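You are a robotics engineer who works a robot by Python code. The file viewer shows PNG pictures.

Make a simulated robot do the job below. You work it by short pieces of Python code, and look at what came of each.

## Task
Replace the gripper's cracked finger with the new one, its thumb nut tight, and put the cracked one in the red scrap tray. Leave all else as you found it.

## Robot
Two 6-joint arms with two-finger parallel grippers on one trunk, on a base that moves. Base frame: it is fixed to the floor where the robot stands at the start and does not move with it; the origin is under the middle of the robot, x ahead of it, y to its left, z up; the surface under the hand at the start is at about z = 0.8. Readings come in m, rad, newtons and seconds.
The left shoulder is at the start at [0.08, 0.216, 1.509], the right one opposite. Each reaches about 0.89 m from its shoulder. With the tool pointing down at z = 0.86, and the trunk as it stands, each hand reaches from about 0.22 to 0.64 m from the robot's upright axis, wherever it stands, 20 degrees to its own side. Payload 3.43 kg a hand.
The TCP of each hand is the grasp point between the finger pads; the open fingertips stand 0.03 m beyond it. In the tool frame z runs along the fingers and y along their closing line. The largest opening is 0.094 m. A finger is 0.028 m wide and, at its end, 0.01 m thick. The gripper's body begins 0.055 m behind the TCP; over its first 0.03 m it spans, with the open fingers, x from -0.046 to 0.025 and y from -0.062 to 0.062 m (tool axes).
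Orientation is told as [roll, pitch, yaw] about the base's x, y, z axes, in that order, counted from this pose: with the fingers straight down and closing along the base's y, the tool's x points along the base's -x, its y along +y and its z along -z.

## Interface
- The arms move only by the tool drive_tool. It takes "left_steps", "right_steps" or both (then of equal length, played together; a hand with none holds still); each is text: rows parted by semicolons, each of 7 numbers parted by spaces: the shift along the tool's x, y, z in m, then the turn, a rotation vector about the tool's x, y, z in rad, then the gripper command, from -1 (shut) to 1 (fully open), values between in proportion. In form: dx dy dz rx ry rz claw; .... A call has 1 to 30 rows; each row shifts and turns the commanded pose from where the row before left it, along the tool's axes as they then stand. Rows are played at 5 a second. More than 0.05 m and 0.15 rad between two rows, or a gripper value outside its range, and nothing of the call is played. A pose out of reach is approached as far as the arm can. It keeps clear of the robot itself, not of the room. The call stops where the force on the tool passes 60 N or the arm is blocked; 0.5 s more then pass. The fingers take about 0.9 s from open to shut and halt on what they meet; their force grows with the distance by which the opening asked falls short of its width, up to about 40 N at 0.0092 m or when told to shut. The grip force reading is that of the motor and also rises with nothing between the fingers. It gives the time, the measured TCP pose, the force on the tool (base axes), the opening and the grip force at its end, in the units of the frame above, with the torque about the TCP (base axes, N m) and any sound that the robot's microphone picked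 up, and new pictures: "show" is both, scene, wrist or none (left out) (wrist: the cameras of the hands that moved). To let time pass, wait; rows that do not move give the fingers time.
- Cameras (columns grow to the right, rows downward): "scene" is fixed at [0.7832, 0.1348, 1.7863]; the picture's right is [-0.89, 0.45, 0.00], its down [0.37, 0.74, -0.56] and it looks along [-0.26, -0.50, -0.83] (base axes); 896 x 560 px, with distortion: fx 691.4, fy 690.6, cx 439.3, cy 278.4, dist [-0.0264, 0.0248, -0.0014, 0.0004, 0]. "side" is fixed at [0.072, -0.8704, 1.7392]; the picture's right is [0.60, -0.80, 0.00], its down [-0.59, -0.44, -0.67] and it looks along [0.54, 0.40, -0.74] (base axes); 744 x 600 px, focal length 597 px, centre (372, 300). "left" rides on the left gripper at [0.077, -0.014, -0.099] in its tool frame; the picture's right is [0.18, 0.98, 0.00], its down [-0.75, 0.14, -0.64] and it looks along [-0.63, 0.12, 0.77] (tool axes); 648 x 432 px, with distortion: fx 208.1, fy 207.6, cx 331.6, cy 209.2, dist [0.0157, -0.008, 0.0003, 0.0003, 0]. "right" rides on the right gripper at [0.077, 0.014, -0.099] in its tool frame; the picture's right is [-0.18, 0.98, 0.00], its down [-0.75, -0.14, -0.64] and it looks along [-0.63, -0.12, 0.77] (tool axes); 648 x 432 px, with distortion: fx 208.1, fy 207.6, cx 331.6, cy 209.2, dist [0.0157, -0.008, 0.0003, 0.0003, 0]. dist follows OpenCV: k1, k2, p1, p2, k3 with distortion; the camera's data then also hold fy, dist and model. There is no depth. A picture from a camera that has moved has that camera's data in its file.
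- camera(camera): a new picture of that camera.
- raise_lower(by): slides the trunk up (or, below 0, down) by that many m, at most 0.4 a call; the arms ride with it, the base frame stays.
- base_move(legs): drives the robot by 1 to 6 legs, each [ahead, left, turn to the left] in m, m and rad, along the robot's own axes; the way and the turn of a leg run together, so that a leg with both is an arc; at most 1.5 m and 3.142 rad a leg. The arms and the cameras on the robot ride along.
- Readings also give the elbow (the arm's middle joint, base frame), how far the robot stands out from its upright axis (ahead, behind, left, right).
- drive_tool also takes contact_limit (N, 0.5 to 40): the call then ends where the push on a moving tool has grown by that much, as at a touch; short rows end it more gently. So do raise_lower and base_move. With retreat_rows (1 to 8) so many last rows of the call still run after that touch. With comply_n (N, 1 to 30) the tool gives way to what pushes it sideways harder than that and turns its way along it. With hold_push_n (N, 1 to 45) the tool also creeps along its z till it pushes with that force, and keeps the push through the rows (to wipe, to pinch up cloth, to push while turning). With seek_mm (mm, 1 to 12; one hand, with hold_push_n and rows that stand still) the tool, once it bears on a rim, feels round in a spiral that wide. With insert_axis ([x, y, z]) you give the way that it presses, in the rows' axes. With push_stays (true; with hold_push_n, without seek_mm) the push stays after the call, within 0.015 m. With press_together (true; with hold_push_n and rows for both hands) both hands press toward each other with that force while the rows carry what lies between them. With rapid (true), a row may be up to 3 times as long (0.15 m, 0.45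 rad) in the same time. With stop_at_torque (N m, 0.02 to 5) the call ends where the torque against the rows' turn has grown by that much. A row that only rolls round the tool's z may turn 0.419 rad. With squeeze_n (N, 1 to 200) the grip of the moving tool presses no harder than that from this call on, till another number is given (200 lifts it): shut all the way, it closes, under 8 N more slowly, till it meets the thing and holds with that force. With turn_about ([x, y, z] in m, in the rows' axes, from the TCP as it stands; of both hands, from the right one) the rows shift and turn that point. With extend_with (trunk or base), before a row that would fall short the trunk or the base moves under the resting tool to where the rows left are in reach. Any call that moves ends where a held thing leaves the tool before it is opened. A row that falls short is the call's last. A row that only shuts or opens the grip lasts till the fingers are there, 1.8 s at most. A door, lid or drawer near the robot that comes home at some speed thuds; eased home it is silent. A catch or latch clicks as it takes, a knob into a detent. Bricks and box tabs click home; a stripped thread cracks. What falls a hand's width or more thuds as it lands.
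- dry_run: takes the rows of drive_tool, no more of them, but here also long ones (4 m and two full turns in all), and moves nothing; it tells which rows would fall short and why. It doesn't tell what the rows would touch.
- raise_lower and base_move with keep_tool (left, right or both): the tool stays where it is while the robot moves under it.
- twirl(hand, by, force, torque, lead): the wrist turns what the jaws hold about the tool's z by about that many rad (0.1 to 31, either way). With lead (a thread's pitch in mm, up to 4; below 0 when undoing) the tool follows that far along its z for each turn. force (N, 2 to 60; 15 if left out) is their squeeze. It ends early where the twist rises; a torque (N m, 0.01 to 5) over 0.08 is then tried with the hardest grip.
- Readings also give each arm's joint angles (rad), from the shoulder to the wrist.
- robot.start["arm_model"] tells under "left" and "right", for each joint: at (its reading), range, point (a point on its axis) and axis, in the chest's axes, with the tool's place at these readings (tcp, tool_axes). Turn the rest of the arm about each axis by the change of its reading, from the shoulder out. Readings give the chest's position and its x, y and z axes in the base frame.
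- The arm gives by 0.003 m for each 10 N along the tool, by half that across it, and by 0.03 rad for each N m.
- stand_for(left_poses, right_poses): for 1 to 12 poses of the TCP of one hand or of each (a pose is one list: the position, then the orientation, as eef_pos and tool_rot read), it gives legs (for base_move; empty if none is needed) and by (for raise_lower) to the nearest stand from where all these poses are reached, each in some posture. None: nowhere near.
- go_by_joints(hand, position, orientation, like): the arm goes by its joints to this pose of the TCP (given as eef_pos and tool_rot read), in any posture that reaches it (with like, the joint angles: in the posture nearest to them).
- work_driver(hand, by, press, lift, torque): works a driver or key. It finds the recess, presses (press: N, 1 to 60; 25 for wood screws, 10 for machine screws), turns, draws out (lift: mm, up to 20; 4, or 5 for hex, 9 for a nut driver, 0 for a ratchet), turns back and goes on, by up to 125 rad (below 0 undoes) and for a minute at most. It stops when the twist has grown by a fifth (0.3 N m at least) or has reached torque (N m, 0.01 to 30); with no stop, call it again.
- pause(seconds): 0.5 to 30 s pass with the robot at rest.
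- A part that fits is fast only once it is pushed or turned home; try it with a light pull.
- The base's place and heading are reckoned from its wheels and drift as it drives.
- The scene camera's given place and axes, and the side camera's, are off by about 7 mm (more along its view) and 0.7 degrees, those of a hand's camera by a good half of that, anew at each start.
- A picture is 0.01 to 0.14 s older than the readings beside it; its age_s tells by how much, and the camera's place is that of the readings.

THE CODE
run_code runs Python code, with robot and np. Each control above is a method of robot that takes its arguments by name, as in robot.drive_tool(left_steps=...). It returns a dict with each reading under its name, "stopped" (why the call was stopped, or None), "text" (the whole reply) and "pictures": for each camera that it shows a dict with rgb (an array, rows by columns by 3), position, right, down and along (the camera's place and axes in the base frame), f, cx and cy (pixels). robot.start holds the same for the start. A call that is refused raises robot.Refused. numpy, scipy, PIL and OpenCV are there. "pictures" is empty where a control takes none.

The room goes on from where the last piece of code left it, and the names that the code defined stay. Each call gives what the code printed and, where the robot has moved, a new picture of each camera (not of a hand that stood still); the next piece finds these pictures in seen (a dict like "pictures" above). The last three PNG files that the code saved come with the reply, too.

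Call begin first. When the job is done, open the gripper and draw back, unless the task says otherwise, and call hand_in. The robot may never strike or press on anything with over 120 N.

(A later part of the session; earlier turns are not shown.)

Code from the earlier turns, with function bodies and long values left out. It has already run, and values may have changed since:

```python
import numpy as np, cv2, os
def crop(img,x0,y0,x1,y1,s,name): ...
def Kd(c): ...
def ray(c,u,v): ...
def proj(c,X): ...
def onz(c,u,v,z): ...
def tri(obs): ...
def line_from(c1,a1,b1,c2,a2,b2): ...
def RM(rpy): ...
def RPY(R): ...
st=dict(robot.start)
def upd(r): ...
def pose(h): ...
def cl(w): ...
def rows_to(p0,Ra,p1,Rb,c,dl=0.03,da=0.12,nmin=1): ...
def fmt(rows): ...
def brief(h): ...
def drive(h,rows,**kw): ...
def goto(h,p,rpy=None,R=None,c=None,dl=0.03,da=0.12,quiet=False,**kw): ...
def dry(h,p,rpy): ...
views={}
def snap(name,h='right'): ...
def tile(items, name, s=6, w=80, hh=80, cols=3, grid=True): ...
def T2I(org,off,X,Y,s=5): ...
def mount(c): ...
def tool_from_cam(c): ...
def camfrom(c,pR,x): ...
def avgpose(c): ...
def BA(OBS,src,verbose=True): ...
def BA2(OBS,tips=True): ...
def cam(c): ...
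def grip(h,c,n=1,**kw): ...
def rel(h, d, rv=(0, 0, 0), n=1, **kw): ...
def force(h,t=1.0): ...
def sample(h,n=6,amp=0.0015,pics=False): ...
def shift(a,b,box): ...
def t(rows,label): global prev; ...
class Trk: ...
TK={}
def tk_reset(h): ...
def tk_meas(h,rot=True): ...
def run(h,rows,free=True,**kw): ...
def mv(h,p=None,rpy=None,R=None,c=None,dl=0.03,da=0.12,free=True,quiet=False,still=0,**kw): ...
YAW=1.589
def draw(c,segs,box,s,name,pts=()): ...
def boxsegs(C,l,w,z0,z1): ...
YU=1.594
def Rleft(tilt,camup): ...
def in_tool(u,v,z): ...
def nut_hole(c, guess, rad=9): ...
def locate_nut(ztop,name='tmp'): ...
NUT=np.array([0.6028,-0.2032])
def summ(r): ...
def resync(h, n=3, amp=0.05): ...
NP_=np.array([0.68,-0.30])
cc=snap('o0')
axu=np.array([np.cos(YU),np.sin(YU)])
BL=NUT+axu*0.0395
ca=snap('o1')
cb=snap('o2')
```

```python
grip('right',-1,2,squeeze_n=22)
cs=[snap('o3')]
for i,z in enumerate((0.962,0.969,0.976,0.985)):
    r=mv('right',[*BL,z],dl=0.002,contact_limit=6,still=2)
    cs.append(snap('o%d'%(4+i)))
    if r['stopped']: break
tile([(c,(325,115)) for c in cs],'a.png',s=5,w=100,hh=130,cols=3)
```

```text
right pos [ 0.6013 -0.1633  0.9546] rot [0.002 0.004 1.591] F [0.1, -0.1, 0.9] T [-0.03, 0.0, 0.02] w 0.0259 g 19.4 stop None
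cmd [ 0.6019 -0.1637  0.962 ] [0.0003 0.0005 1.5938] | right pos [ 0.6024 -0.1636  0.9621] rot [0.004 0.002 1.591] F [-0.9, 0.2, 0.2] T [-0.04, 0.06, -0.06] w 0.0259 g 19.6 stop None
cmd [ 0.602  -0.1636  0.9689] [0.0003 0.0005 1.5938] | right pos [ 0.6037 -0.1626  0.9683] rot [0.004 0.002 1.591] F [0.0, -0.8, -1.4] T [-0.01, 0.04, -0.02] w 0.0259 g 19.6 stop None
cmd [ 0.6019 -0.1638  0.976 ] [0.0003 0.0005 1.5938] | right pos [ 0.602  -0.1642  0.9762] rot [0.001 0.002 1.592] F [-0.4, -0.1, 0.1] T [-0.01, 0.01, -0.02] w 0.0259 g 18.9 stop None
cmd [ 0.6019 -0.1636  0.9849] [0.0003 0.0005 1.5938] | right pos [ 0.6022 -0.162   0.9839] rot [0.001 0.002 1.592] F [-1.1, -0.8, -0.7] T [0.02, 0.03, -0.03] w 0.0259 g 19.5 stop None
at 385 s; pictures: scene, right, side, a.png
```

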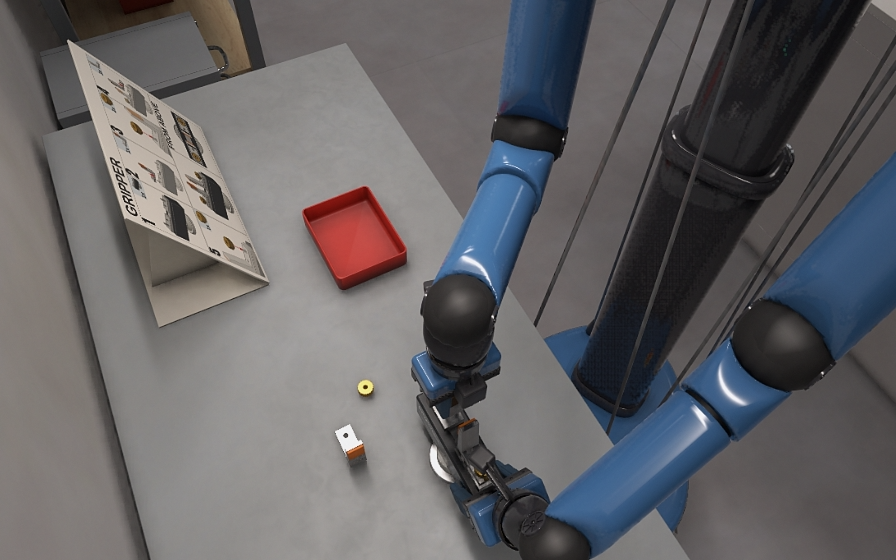

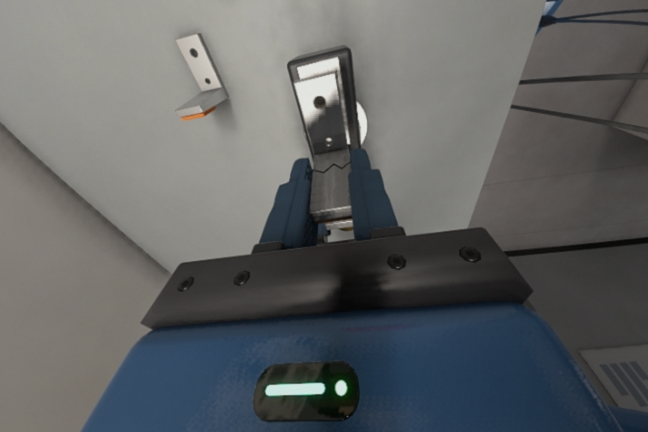

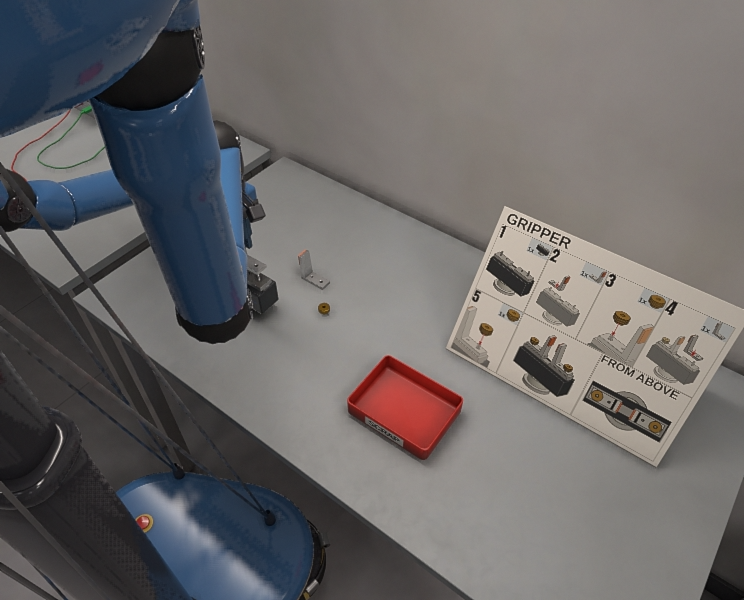

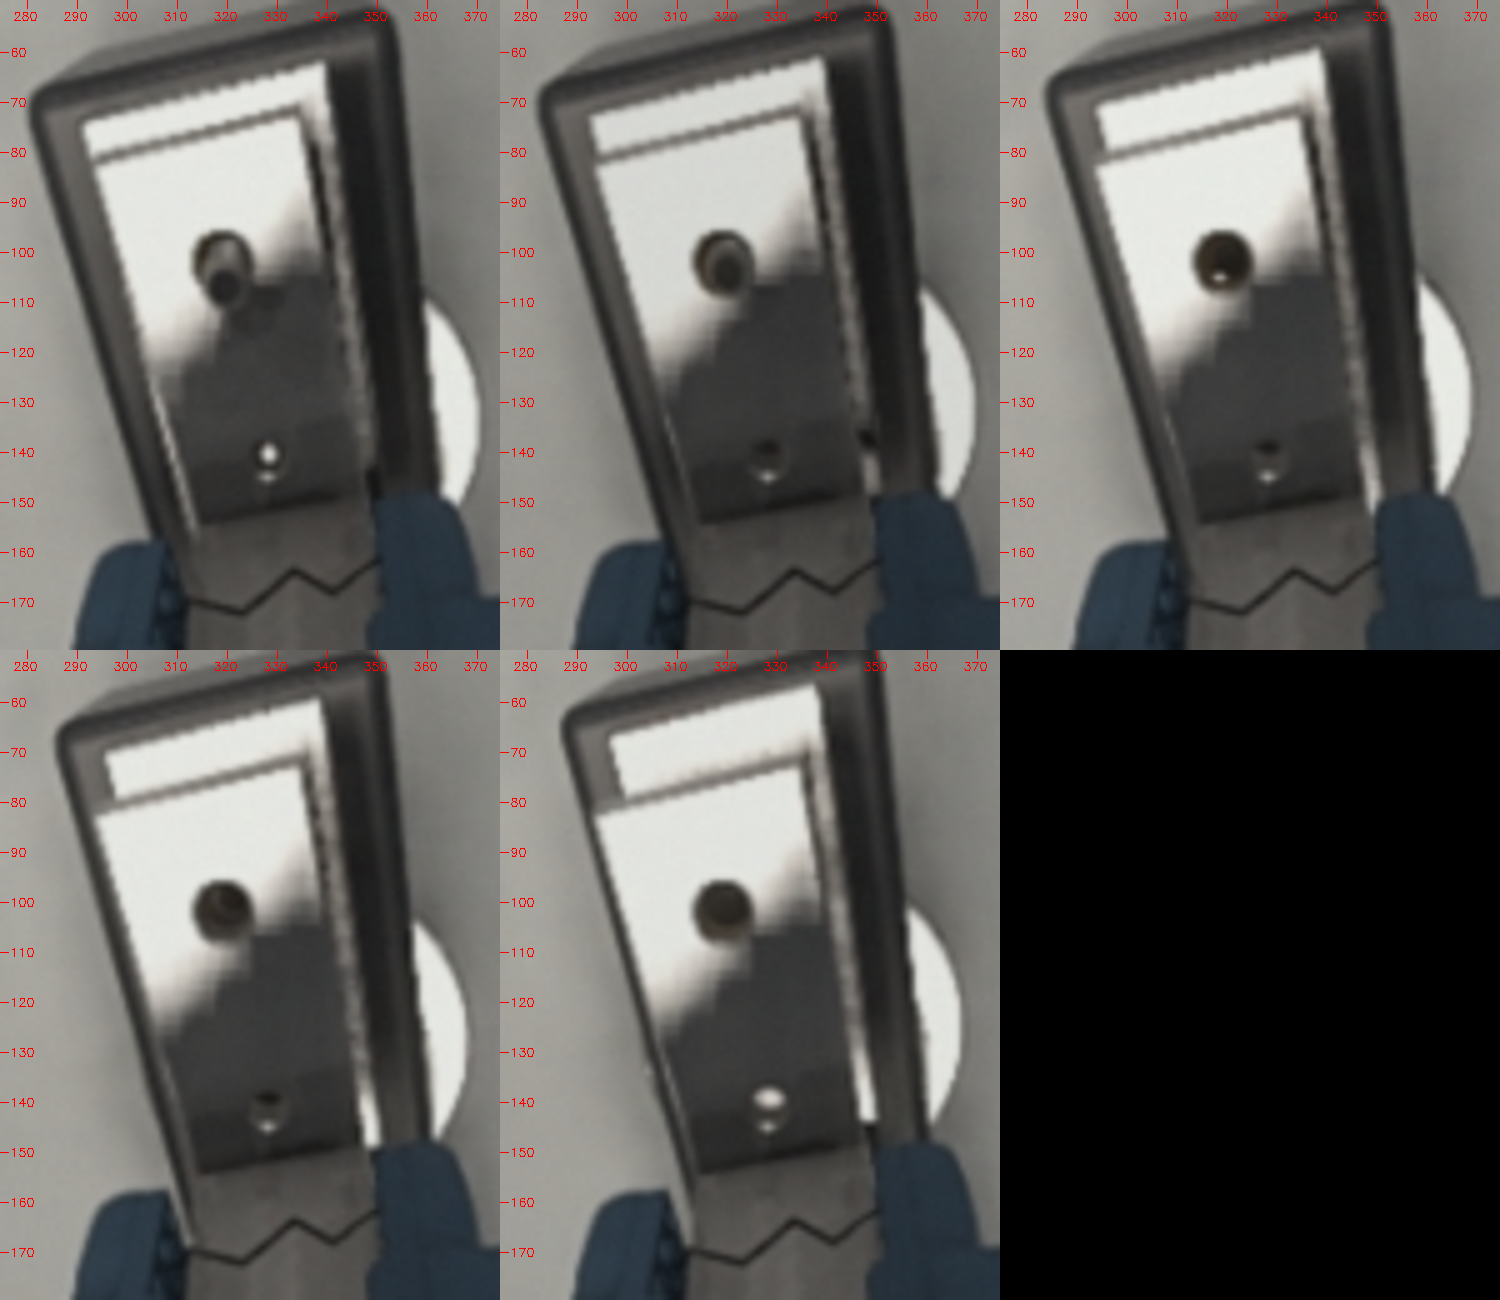

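```python
OP=np.array([0.595,-0.35])
mv('right',[0.603,-0.20,0.992],dl=0.015,contact_limit=6,quiet=True)
mv('right',[*OP,0.98],quiet=True)
mv('right',[*OP,0.866],[0,0,YU],dl=0.025)
mv('right',[*OP,0.848],dl=0.0008,contact_limit=2.5,free=False)
print(force('right'));zold_table=TK['right'].p[2]
ca=snap('o8')
```

```text
cmd [ 0.595  -0.3501  0.8662] [0.0001 0.0001 1.5939] | right pos [ 0.5955 -0.3512  0.8675] rot [0.001 0.002 1.592] F [-0.9, -0.2, -0.9] T [0.01, -0.01, 0.02] w 0.0259 g 19.5 stop None
STOP stopped in row 16 (right hand): the force on the tool changed by as much as was asked; the commanded pose now lies on the row's line, as far along as the tool got
cmd [ 0.595  -0.35    0.8562] [0.0001 0.0001 1.5939] | right pos [ 0.5961 -0.3504  0.8562] rot [0.003 0.002 1.592] F [-0.2, 1.1, -0.9] T [0.03, 0.04, 0.02] w 0.0259 g 19.3 stop stopped in row 16 (right hand): the force on the tool changed by as much as was asked; the commanded pose now lies on the row's line, as far along as the tool got
(array([-0.4,  0.4, -0.1]), array([ 0.03, -0.05,  0.06]))
at 394 s; pictures: scene, right, side
```

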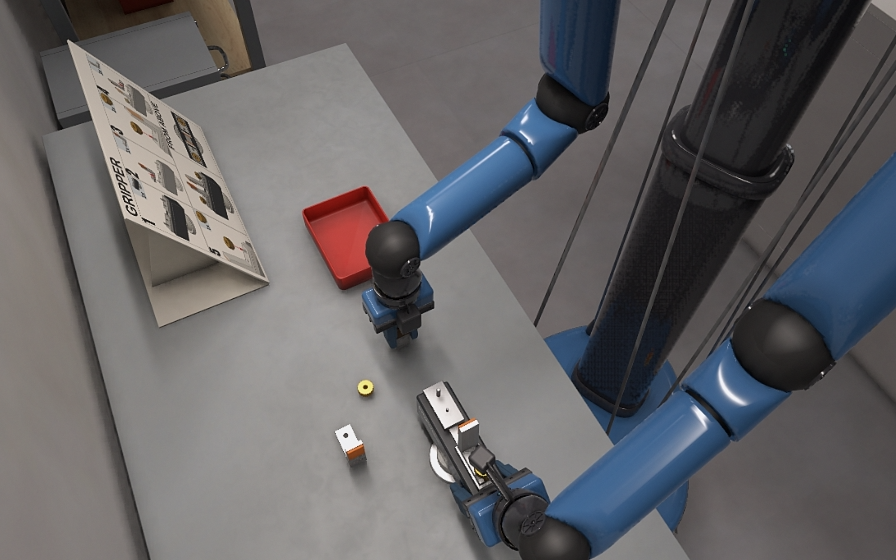

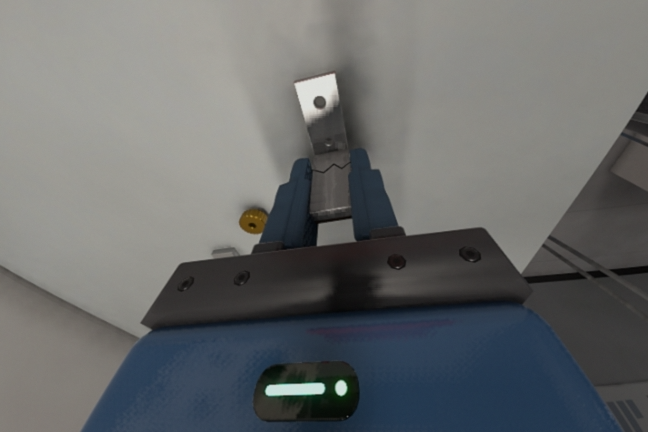

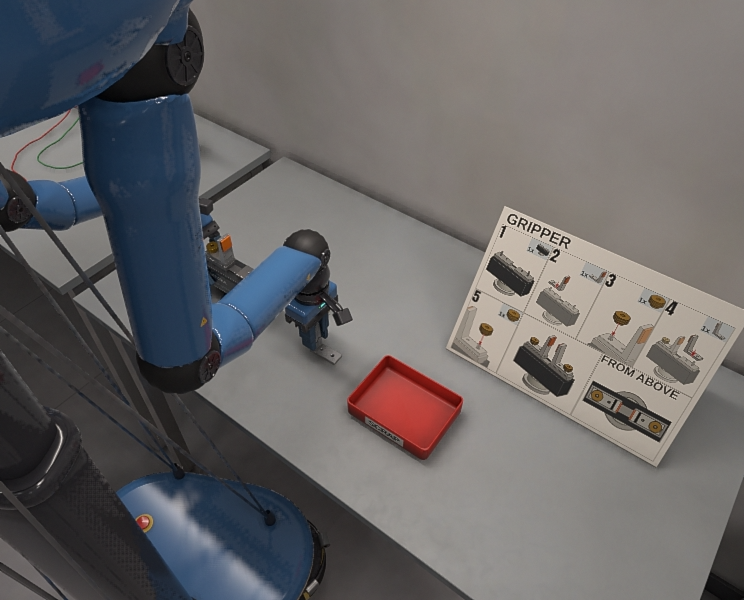

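```python
rel_dz=-0.0007
mv('right',TK['right'].p+[0,0,rel_dz],free=False,still=2,quiet=True)
grip('right',cl(0.045),3)
ca=snap('o9')
mv('right',[*OP,0.92],dl=0.02,quiet=True)
mv('right',[0.71,-0.32,0.93],quiet=True)
mv('right',[0.735,-0.205,0.915],[0,0,YU],still=1)
cb=snap('p0')
def dark_blob(c,guess,rad=8,frac=0.5):
    s=6;x0=int(round(guess[0]))-rad-3;y0=int(round(guess[1]))-rad-3;n=2*(rad+3)+1
    a=cv2.resize(c['rgb'][y0:y0+n,x0:x0+n],None,fx=s,fy=s,interpolation=cv2.INTER_CUBIC).astype(float).mean(2)
    yy,xx=np.mgrid[:n*s,:n*s];g=np.array([(guess[0]-x0+0.5)*s-0.5,(guess[1]-y0+0.5)*s-0.5])
    rr=np.hypot(xx-g[0],yy-g[1]);ring=(rr>(rad-1)*s)&(rr<(rad+1)*s)
    lo=np.percentile(a[rr<rad*s],10);thr=lo+frac*(np.percentile(a[ring],30)-lo)
    m=((a<thr)&(rr<rad*s)).astype(np.uint8)
    k,lab,stt,cen=cv2.connectedComponentsWithStats(m);i=1+np.argmax(stt[1:,4])
    return (cen[i]+0.5)/s-0.5+[x0,y0],np.sqrt(stt[i,4]/np.pi)/s
for n in ('o5','o6','o7','o8','o9'): print(n,dark_blob(views[n],(319,102)))
tile([(views['o8'],(325,135)),(ca,(325,135)),(cb,(325,135))],'a.png',s=5,w=100,hh=170,cols=3)
```

```text
right pos [ 0.5949 -0.3484  0.8537] rot [-0.001  0.005  1.588] F [1.0, -0.1, 0.0] T [-0.01, 0.01, -0.04] w 0.0449 g 0.1 stop None
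cmd [ 0.7348 -0.205   0.9144] [0.0001 0.0002 1.5938] | right pos [ 0.7329 -0.2052  0.9127] rot [0.002 0.003 1.591] F [0.1, 0.4, 0.6] T [0.02, 0.02, 0.0] w 0.0449 g 0.1 stop None
o5 (array([319.7086, 102.3635]), np.float64(6.178240891888745))
o6 (array([319.746 , 102.4611]), np.float64(6.31693604603144))
o7 (array([319.7334, 102.4897]), np.float64(6.30572834406345))
o8 (array([319.4041, 102.2748]), np.float64(6.42518667820485))
o9 (array([318.3037, 102.5599]), np.float64(6.3085321362625))
at 400 s; pictures: scene, right, side, a.png
```

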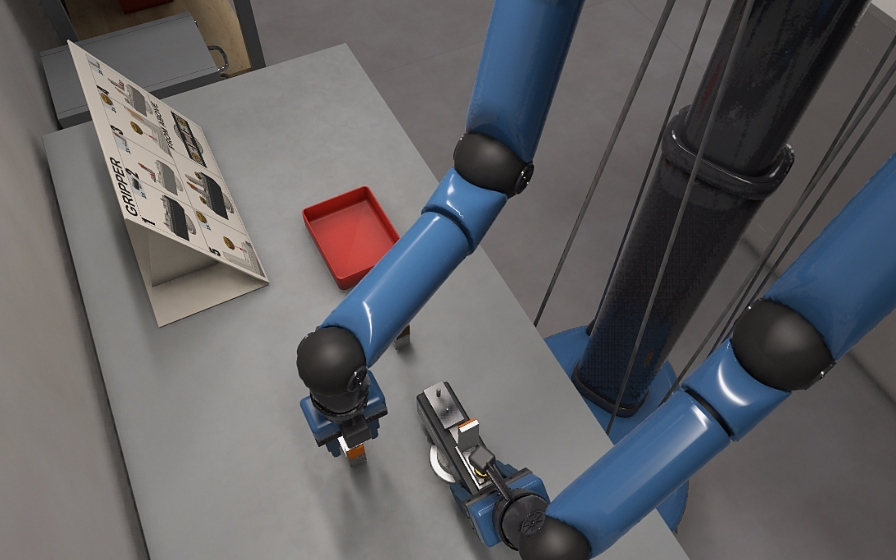

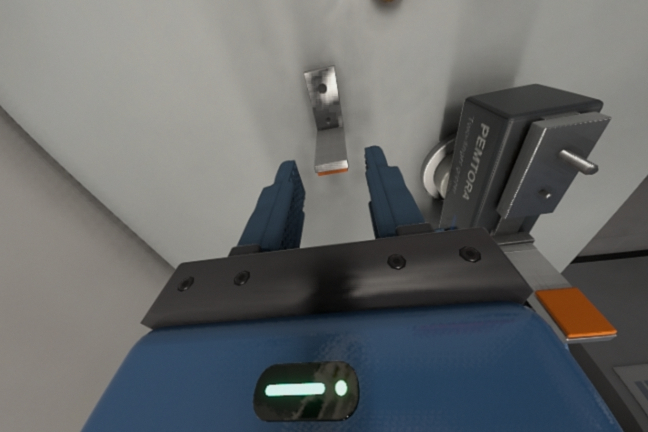

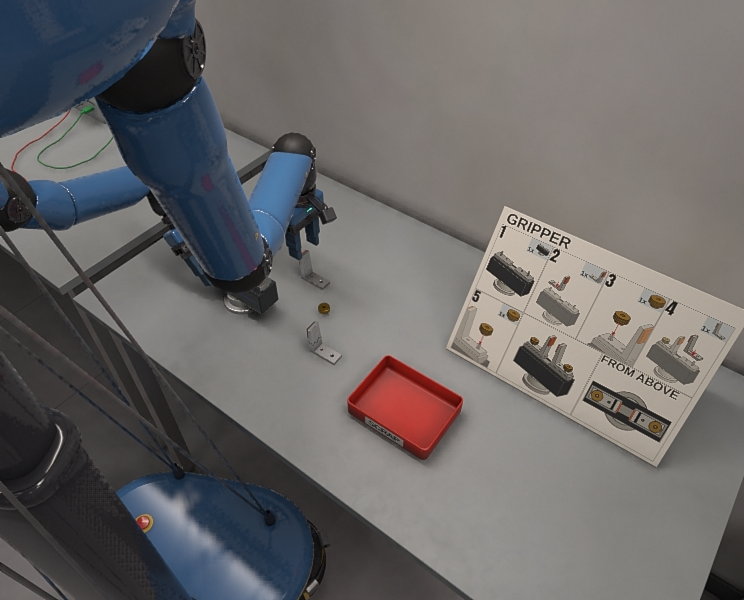

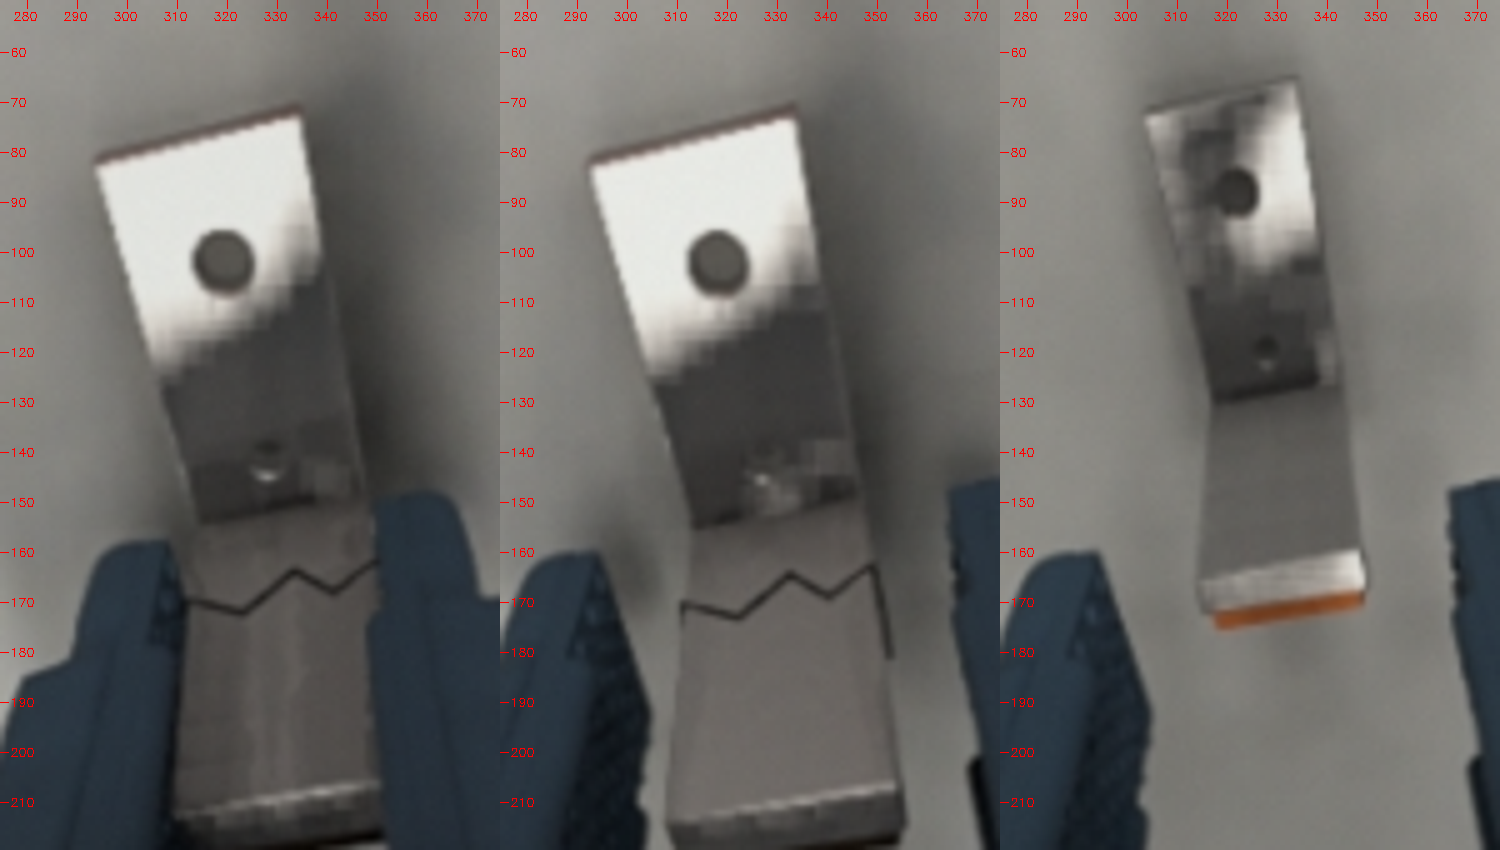

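```python
REFH=np.array([319.5,102.3]);ZF=0.0495
mv('right',[0.735,-0.205,0.8555],[0,0,YU],dl=0.012,contact_limit=4,still=1)
for i in range(4):
    c=snap('p1');uv,r_=dark_blob(c,(319,102),9)
    d=in_tool(*uv,ZF)-in_tool(*REFH,ZF);print(uv,r_,d,st['right_eef_pos'])
    if np.linalg.norm(d)<0.0006 or np.linalg.norm(d)>0.005: break
    mv('right',TK['right'].p+TK['right'].R@d*0.8,still=2,quiet=True)
tile([(views['o8'],(325,135)),(c,(325,135))],'a.png',s=6,w=100,hh=170,cols=2)
```

```text
cmd [ 0.7351 -0.2049  0.8554] [0.0001 0.0001 1.5938] | right pos [ 0.7365 -0.2041  0.8549] rot [0.002 0.001 1.591] F [0.3, 0.6, 1.4] T [-0.02, -0.03, -0.01] w 0.0449 g 0.1 stop None
[320.531  104.2531] 5.186249645218624 [-0.0012  0.0004  0.    ] [0.7365, -0.2041, 0.8549]
[320.631  101.6675] 5.248108906661597 [0.0002 0.0008 0.    ] [0.7362, -0.2045, 0.8537]
[318.3685 103.9488] 5.445720435607196 [-0.0008 -0.0009  0.    ] [0.7346, -0.2044, 0.8547]
[318.5168 103.6195] 5.416415897676806 [-0.0006 -0.0008  0.    ] [0.7346, -0.2043, 0.8548]
at 406 s; pictures: scene, right, side, a.png
```

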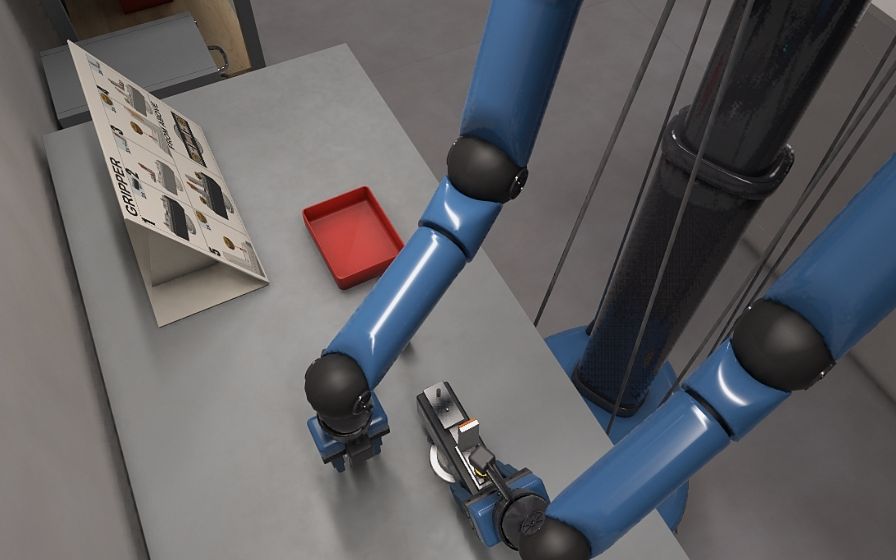

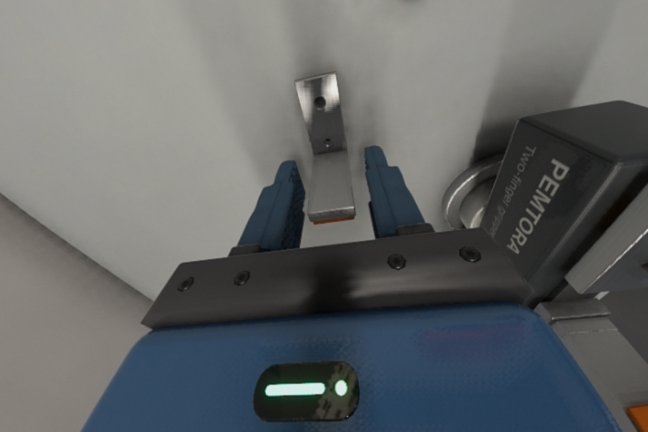

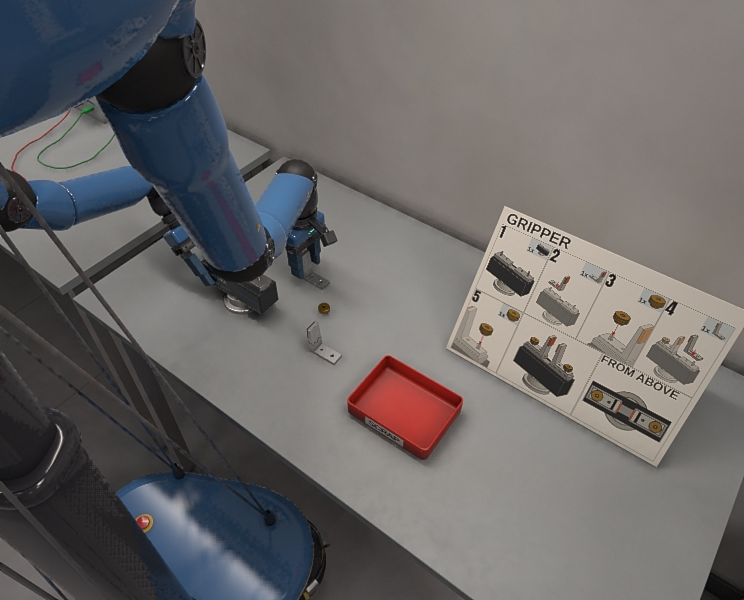

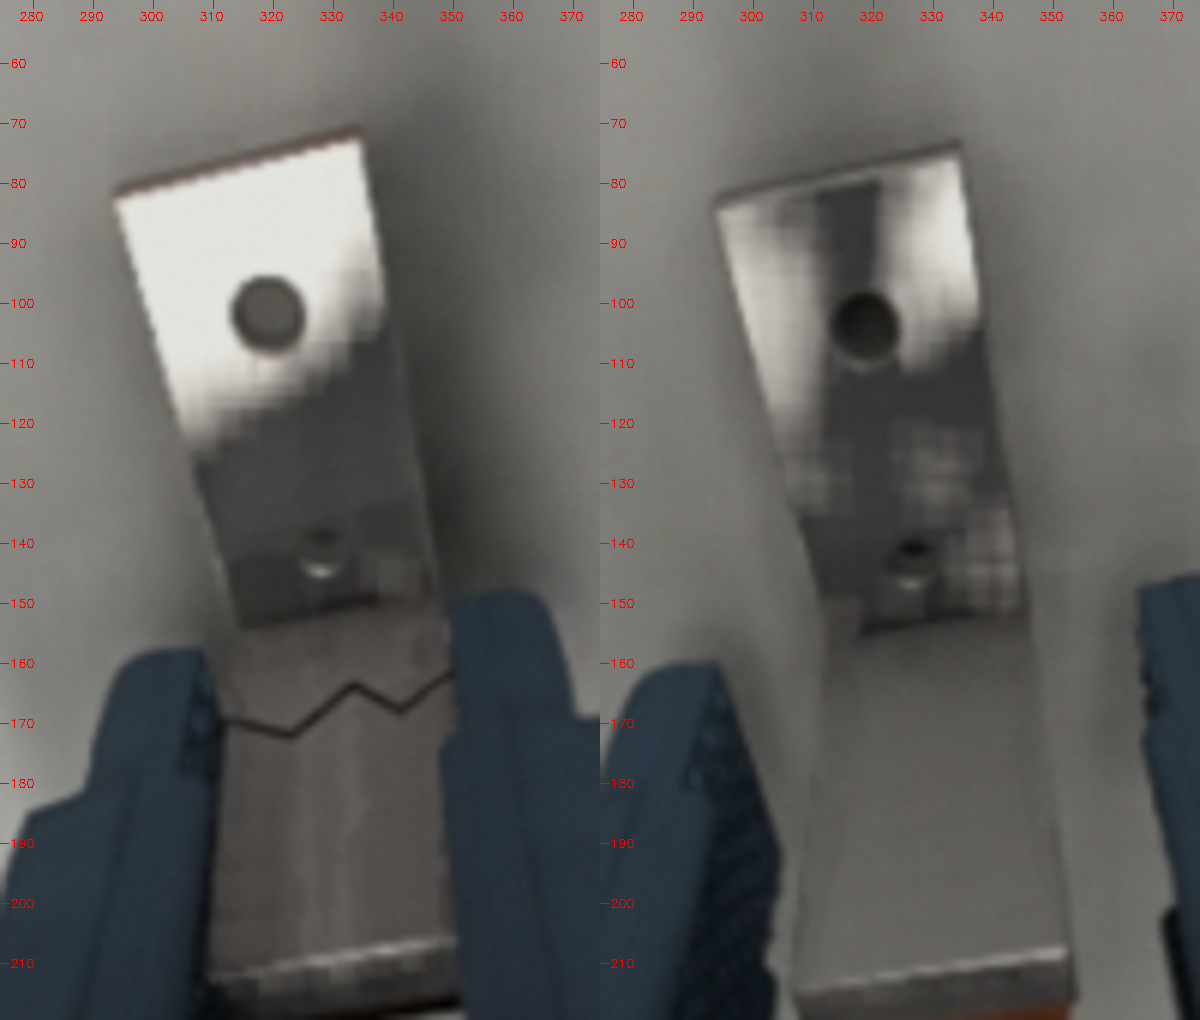

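```python
grip('right',cl(0.032),2)
grip('right',-1,4,squeeze_n=12)
grip('right',-1,3,squeeze_n=22)
ca=snap('p2')
mv('right',TK['right'].p+[0,0,0.02],dl=0.005,quiet=True)
mv('right',[0.72,-0.22,0.99],dl=0.025,quiet=True)
mv('right',[0.62,-0.20,0.992],dl=0.02,quiet=True,contact_limit=6)
mv('right',[*BL,0.985],[0,0,YU],dl=0.01,contact_limit=5,still=2)
cb=snap('p3');print(dark_blob(cb,(319,103),9),dark_blob(views['o7'],(319,103),9))
tile([(views['o7'],(325,135)),(ca,(325,135)),(cb,(325,135))],'a.png',s=5,w=100,hh=180,cols=3)
```

```text
right pos [ 0.7359 -0.2012  0.8537] rot [0.002 0.001 1.591] F [-0.5, 0.0, 0.1] T [-0.01, -0.02, -0.01] w 0.0318 g 0.0 stop None
right pos [ 0.7361 -0.2014  0.8541] rot [0.002 0.001 1.591] F [-0.5, -0.8, 1.2] T [0.01, 0.02, -0.01] w 0.0257 g 10.7 stop None
right pos [ 0.7349 -0.2033  0.8546] rot [0.002 0.001 1.591] F [-0.5, 0.3, 0.0] T [0.06, -0.05, 0.0] w 0.0256 g 19.1 stop None
cmd [ 0.602  -0.1636  0.9849] [ 0.     -0.      1.5941] | right pos [ 0.603  -0.1627  0.9845] rot [ 0.    -0.001  1.597] F [0.5, -0.2, -0.4] T [-0.02, -0.01, 0.07] w 0.0255 g 20.0 stop None
(array([320.23  , 102.8729]), np.float64(6.600991337825538)) (array([320.2088, 102.975 ]), np.float64(6.545166576609681))
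at 419 s; pictures: scene, right, side, a.png
```

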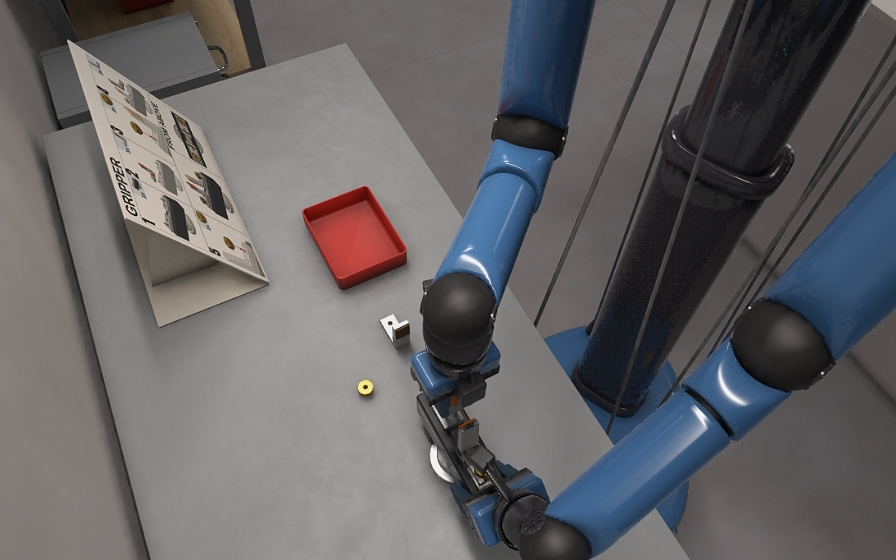

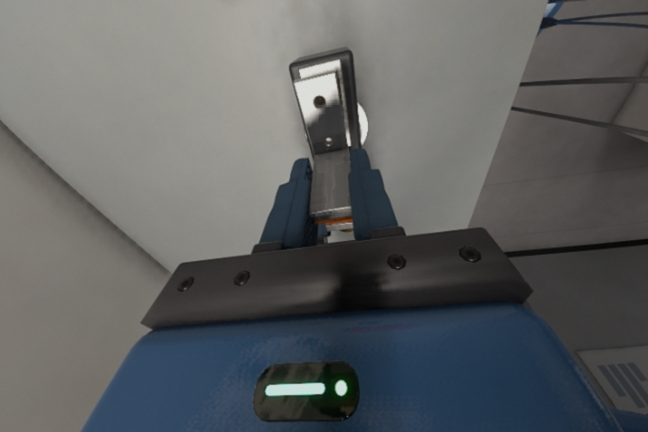

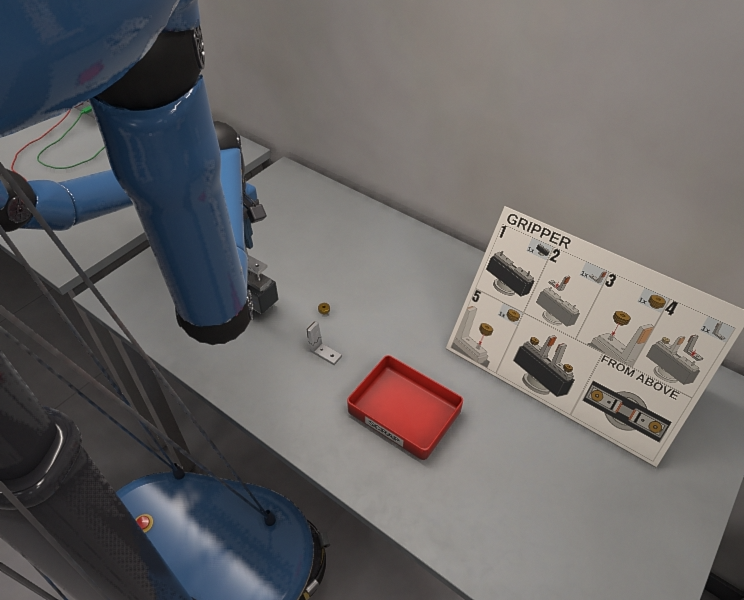

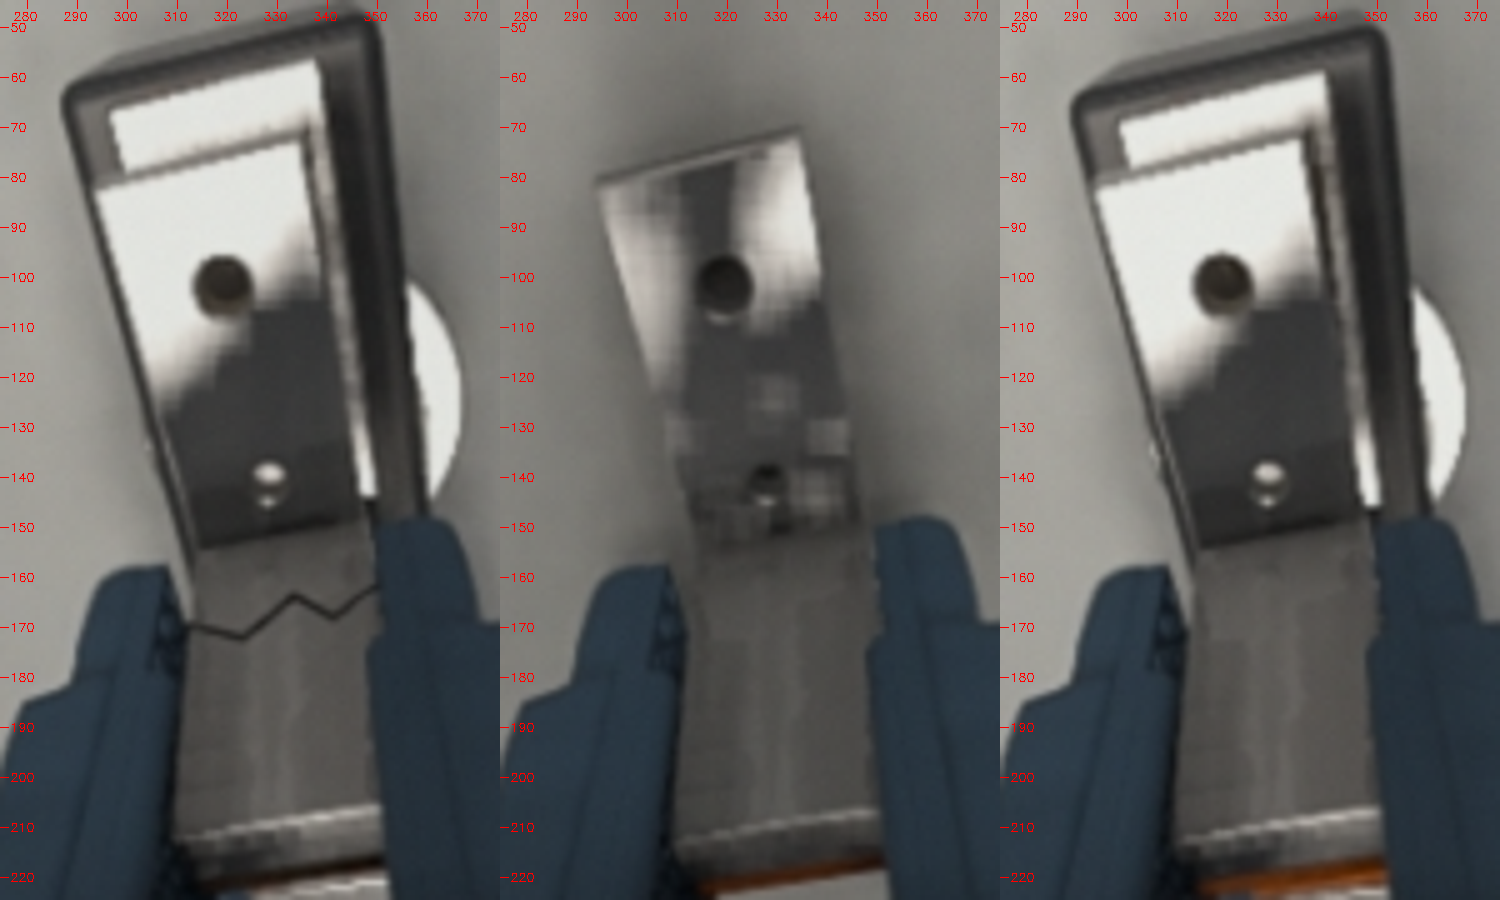

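```python
cs=[]
box=(278,45,360,72)
for z,ref in ((0.976,'o6'),(0.969,'o5'),(0.962,'o4'),(0.956,'o3')):
    r=mv('right',[*BL,z],dl=0.001,contact_limit=4,still=2,free=(z>0.97))
    c=snap('q%d'%len(cs));cs.append(c);print('  vs',ref,shift(views[ref]['rgb'],c['rgb'],box))
    if r['stopped']: break
tile([(c,(325,115)) for c in cs]+[(views['o3'],(325,115))],'a.png',s=5,w=100,hh=130,cols=3)
```

```text
cmd [ 0.6019 -0.1637  0.976 ] [ 0.     -0.      1.5941] | right pos [ 0.6019 -0.1637  0.9761] rot [-0.002 -0.001  1.597] F [0.1, 0.3, -0.1] T [-0.01, -0.04, 0.0] w 0.0255 g 19.1 stop None
  vs o6 [ 0.2107 -0.3289]
cmd [ 0.6019 -0.1637  0.969 ] [ 0.     -0.      1.5941] | right pos [ 0.6019 -0.1643  0.9694] rot [-0.002 -0.001  1.597] F [-0.8, 0.0, -0.5] T [0.0, -0.03, -0.02] w 0.0255 g 18.9 stop None
  vs o5 [0.0139 0.6375]
cmd [ 0.6019 -0.1637  0.962 ] [ 0.     -0.      1.5941] | right pos [ 0.6014 -0.1634  0.9612] rot [ 0.    -0.001  1.597] F [0.8, 0.7, -0.3] T [0.0, 0.04, -0.02] w 0.0255 g 18.6 stop None
  vs o4 [0.0186 0.0687]
cmd [ 0.6019 -0.1637  0.956 ] [ 0.     -0.      1.5941] | right pos [ 0.6024 -0.1643  0.9558] rot [-0.002 -0.003  1.597] F [0.5, 1.5, 0.1] T [0.08, 0.01, -0.04] w 0.0255 g 19.3 stop None
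  vs o3 [ 0.1014 -0.3098]
at 427 s; pictures: scene, right, side, a.png
```

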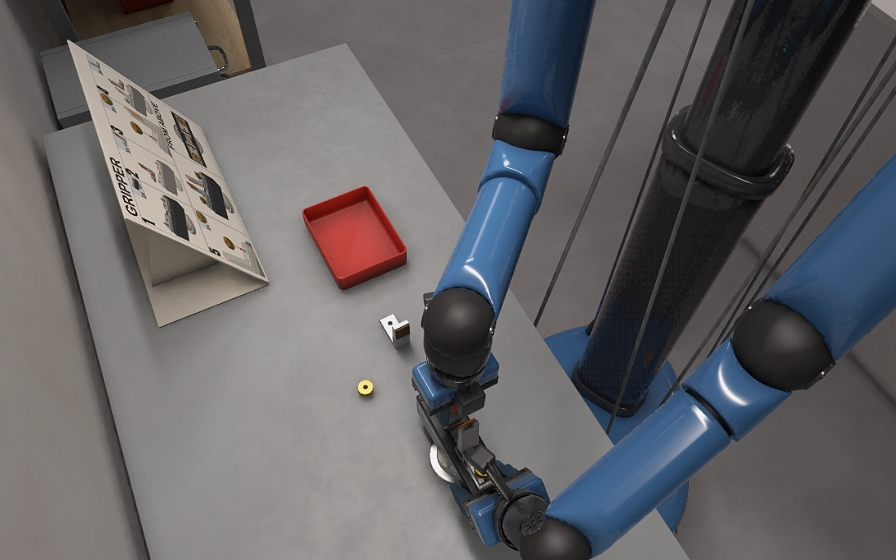

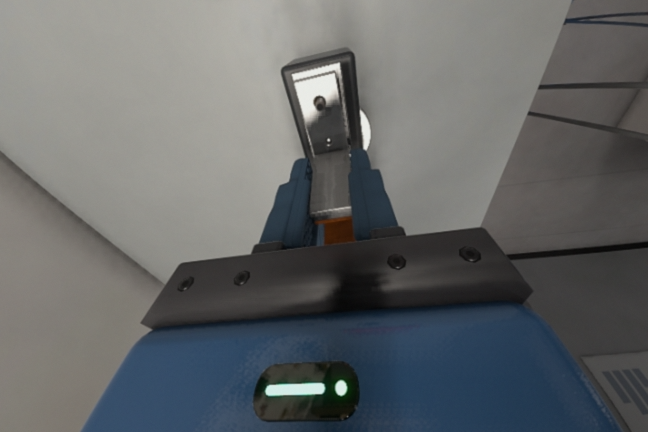

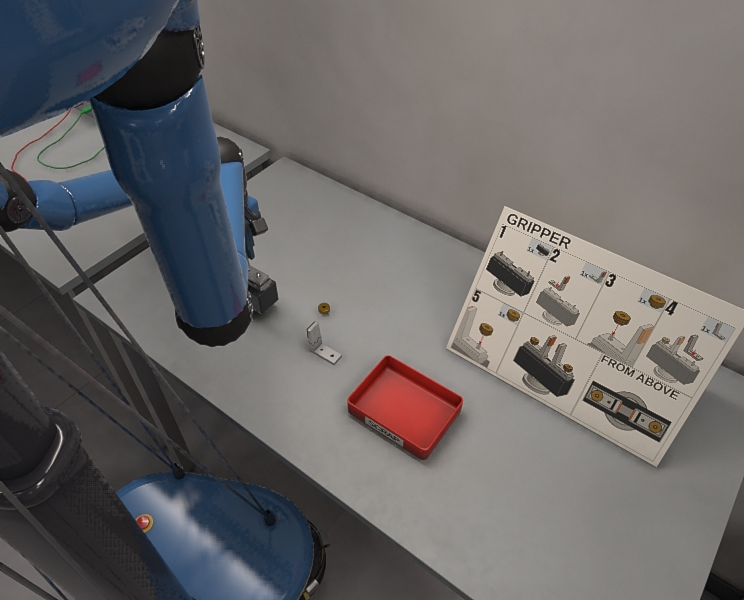

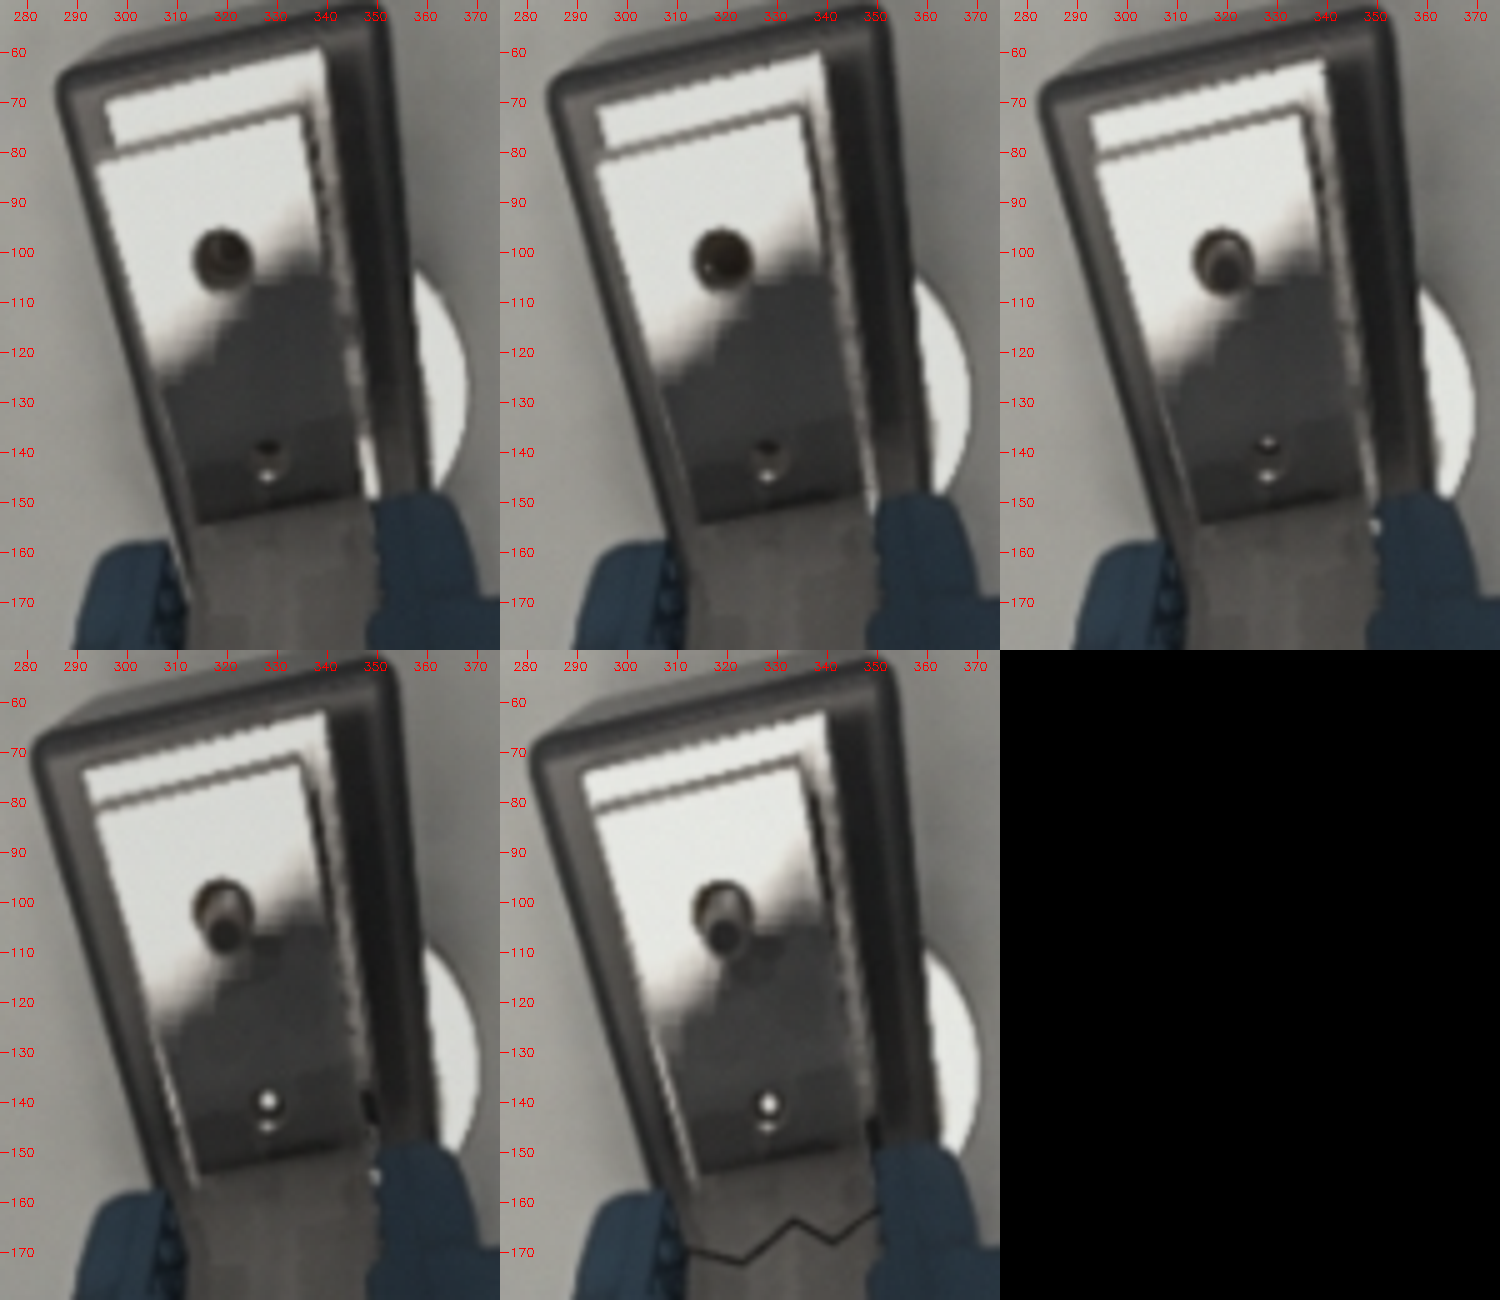

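```python
r=mv('right',[*BL,0.951],dl=0.0008,contact_limit=3.5,free=False)
print(force('right'),st['left_contact_force'])
ca=snap('q4');print(shift(views['o3']['rgb'],ca['rgb'],box))
grip('right',cl(0.045),3)
cb=snap('q5')
mv('right',[*BL,0.985],dl=0.01,contact_limit=4,quiet=True)
mv('right',[0.6025,-0.215,0.985],[0,0,YU],dl=0.02,still=1)
cc=snap('q6')
tile([(ca,(325,125)),(cb,(325,125)),(views['o1'],(325,125)),(cc,(332,165)),(views['o0'],(332,165))],'a.png',s=5,w=100,hh=140,cols=3)
```

```text
STOP stopped in row 5 (right hand): the force on the tool changed by as much as was asked; the commanded pose now lies on the row's line, as far along as the tool got
cmd [ 0.6019 -0.1637  0.9538] [ 0.     -0.      1.5941] | right pos [ 0.6031 -0.1639  0.9538] rot [0.    0.001 1.595] F [-1.1, 0.1, 1.9] T [-0.04, 0.07, -0.01] w 0.0255 g 20.3 stop stopped in row 5 (right hand): the force on the tool changed by as much as was asked; the commanded pose now lies on the row's line, as far along as the tool got
(array([-0.7,  0.2,  0.3]), array([-0.04,  0.09,  0.03])) [-0.1, -1.2, 0.8]
[ 0.1737 -0.1571]
right pos [ 0.6022 -0.164   0.9542] rot [0.    0.001 1.595] F [-0.2, -0.5, 0.2] T [-0.01, -0.02, -0.04] w 0.0447 g 0.0 stop None
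cmd [ 0.6024 -0.2151  0.9844] [ 0.    -0.     1.594] | right pos [ 0.6017 -0.2169  0.9832] rot [ 0.    -0.001  1.595] F [-0.1, -0.1, -0.1] T [0.0, -0.01, 0.01] w 0.0447 g 0.0 stop None
at 433 s; pictures: scene, right, side, a.png
```

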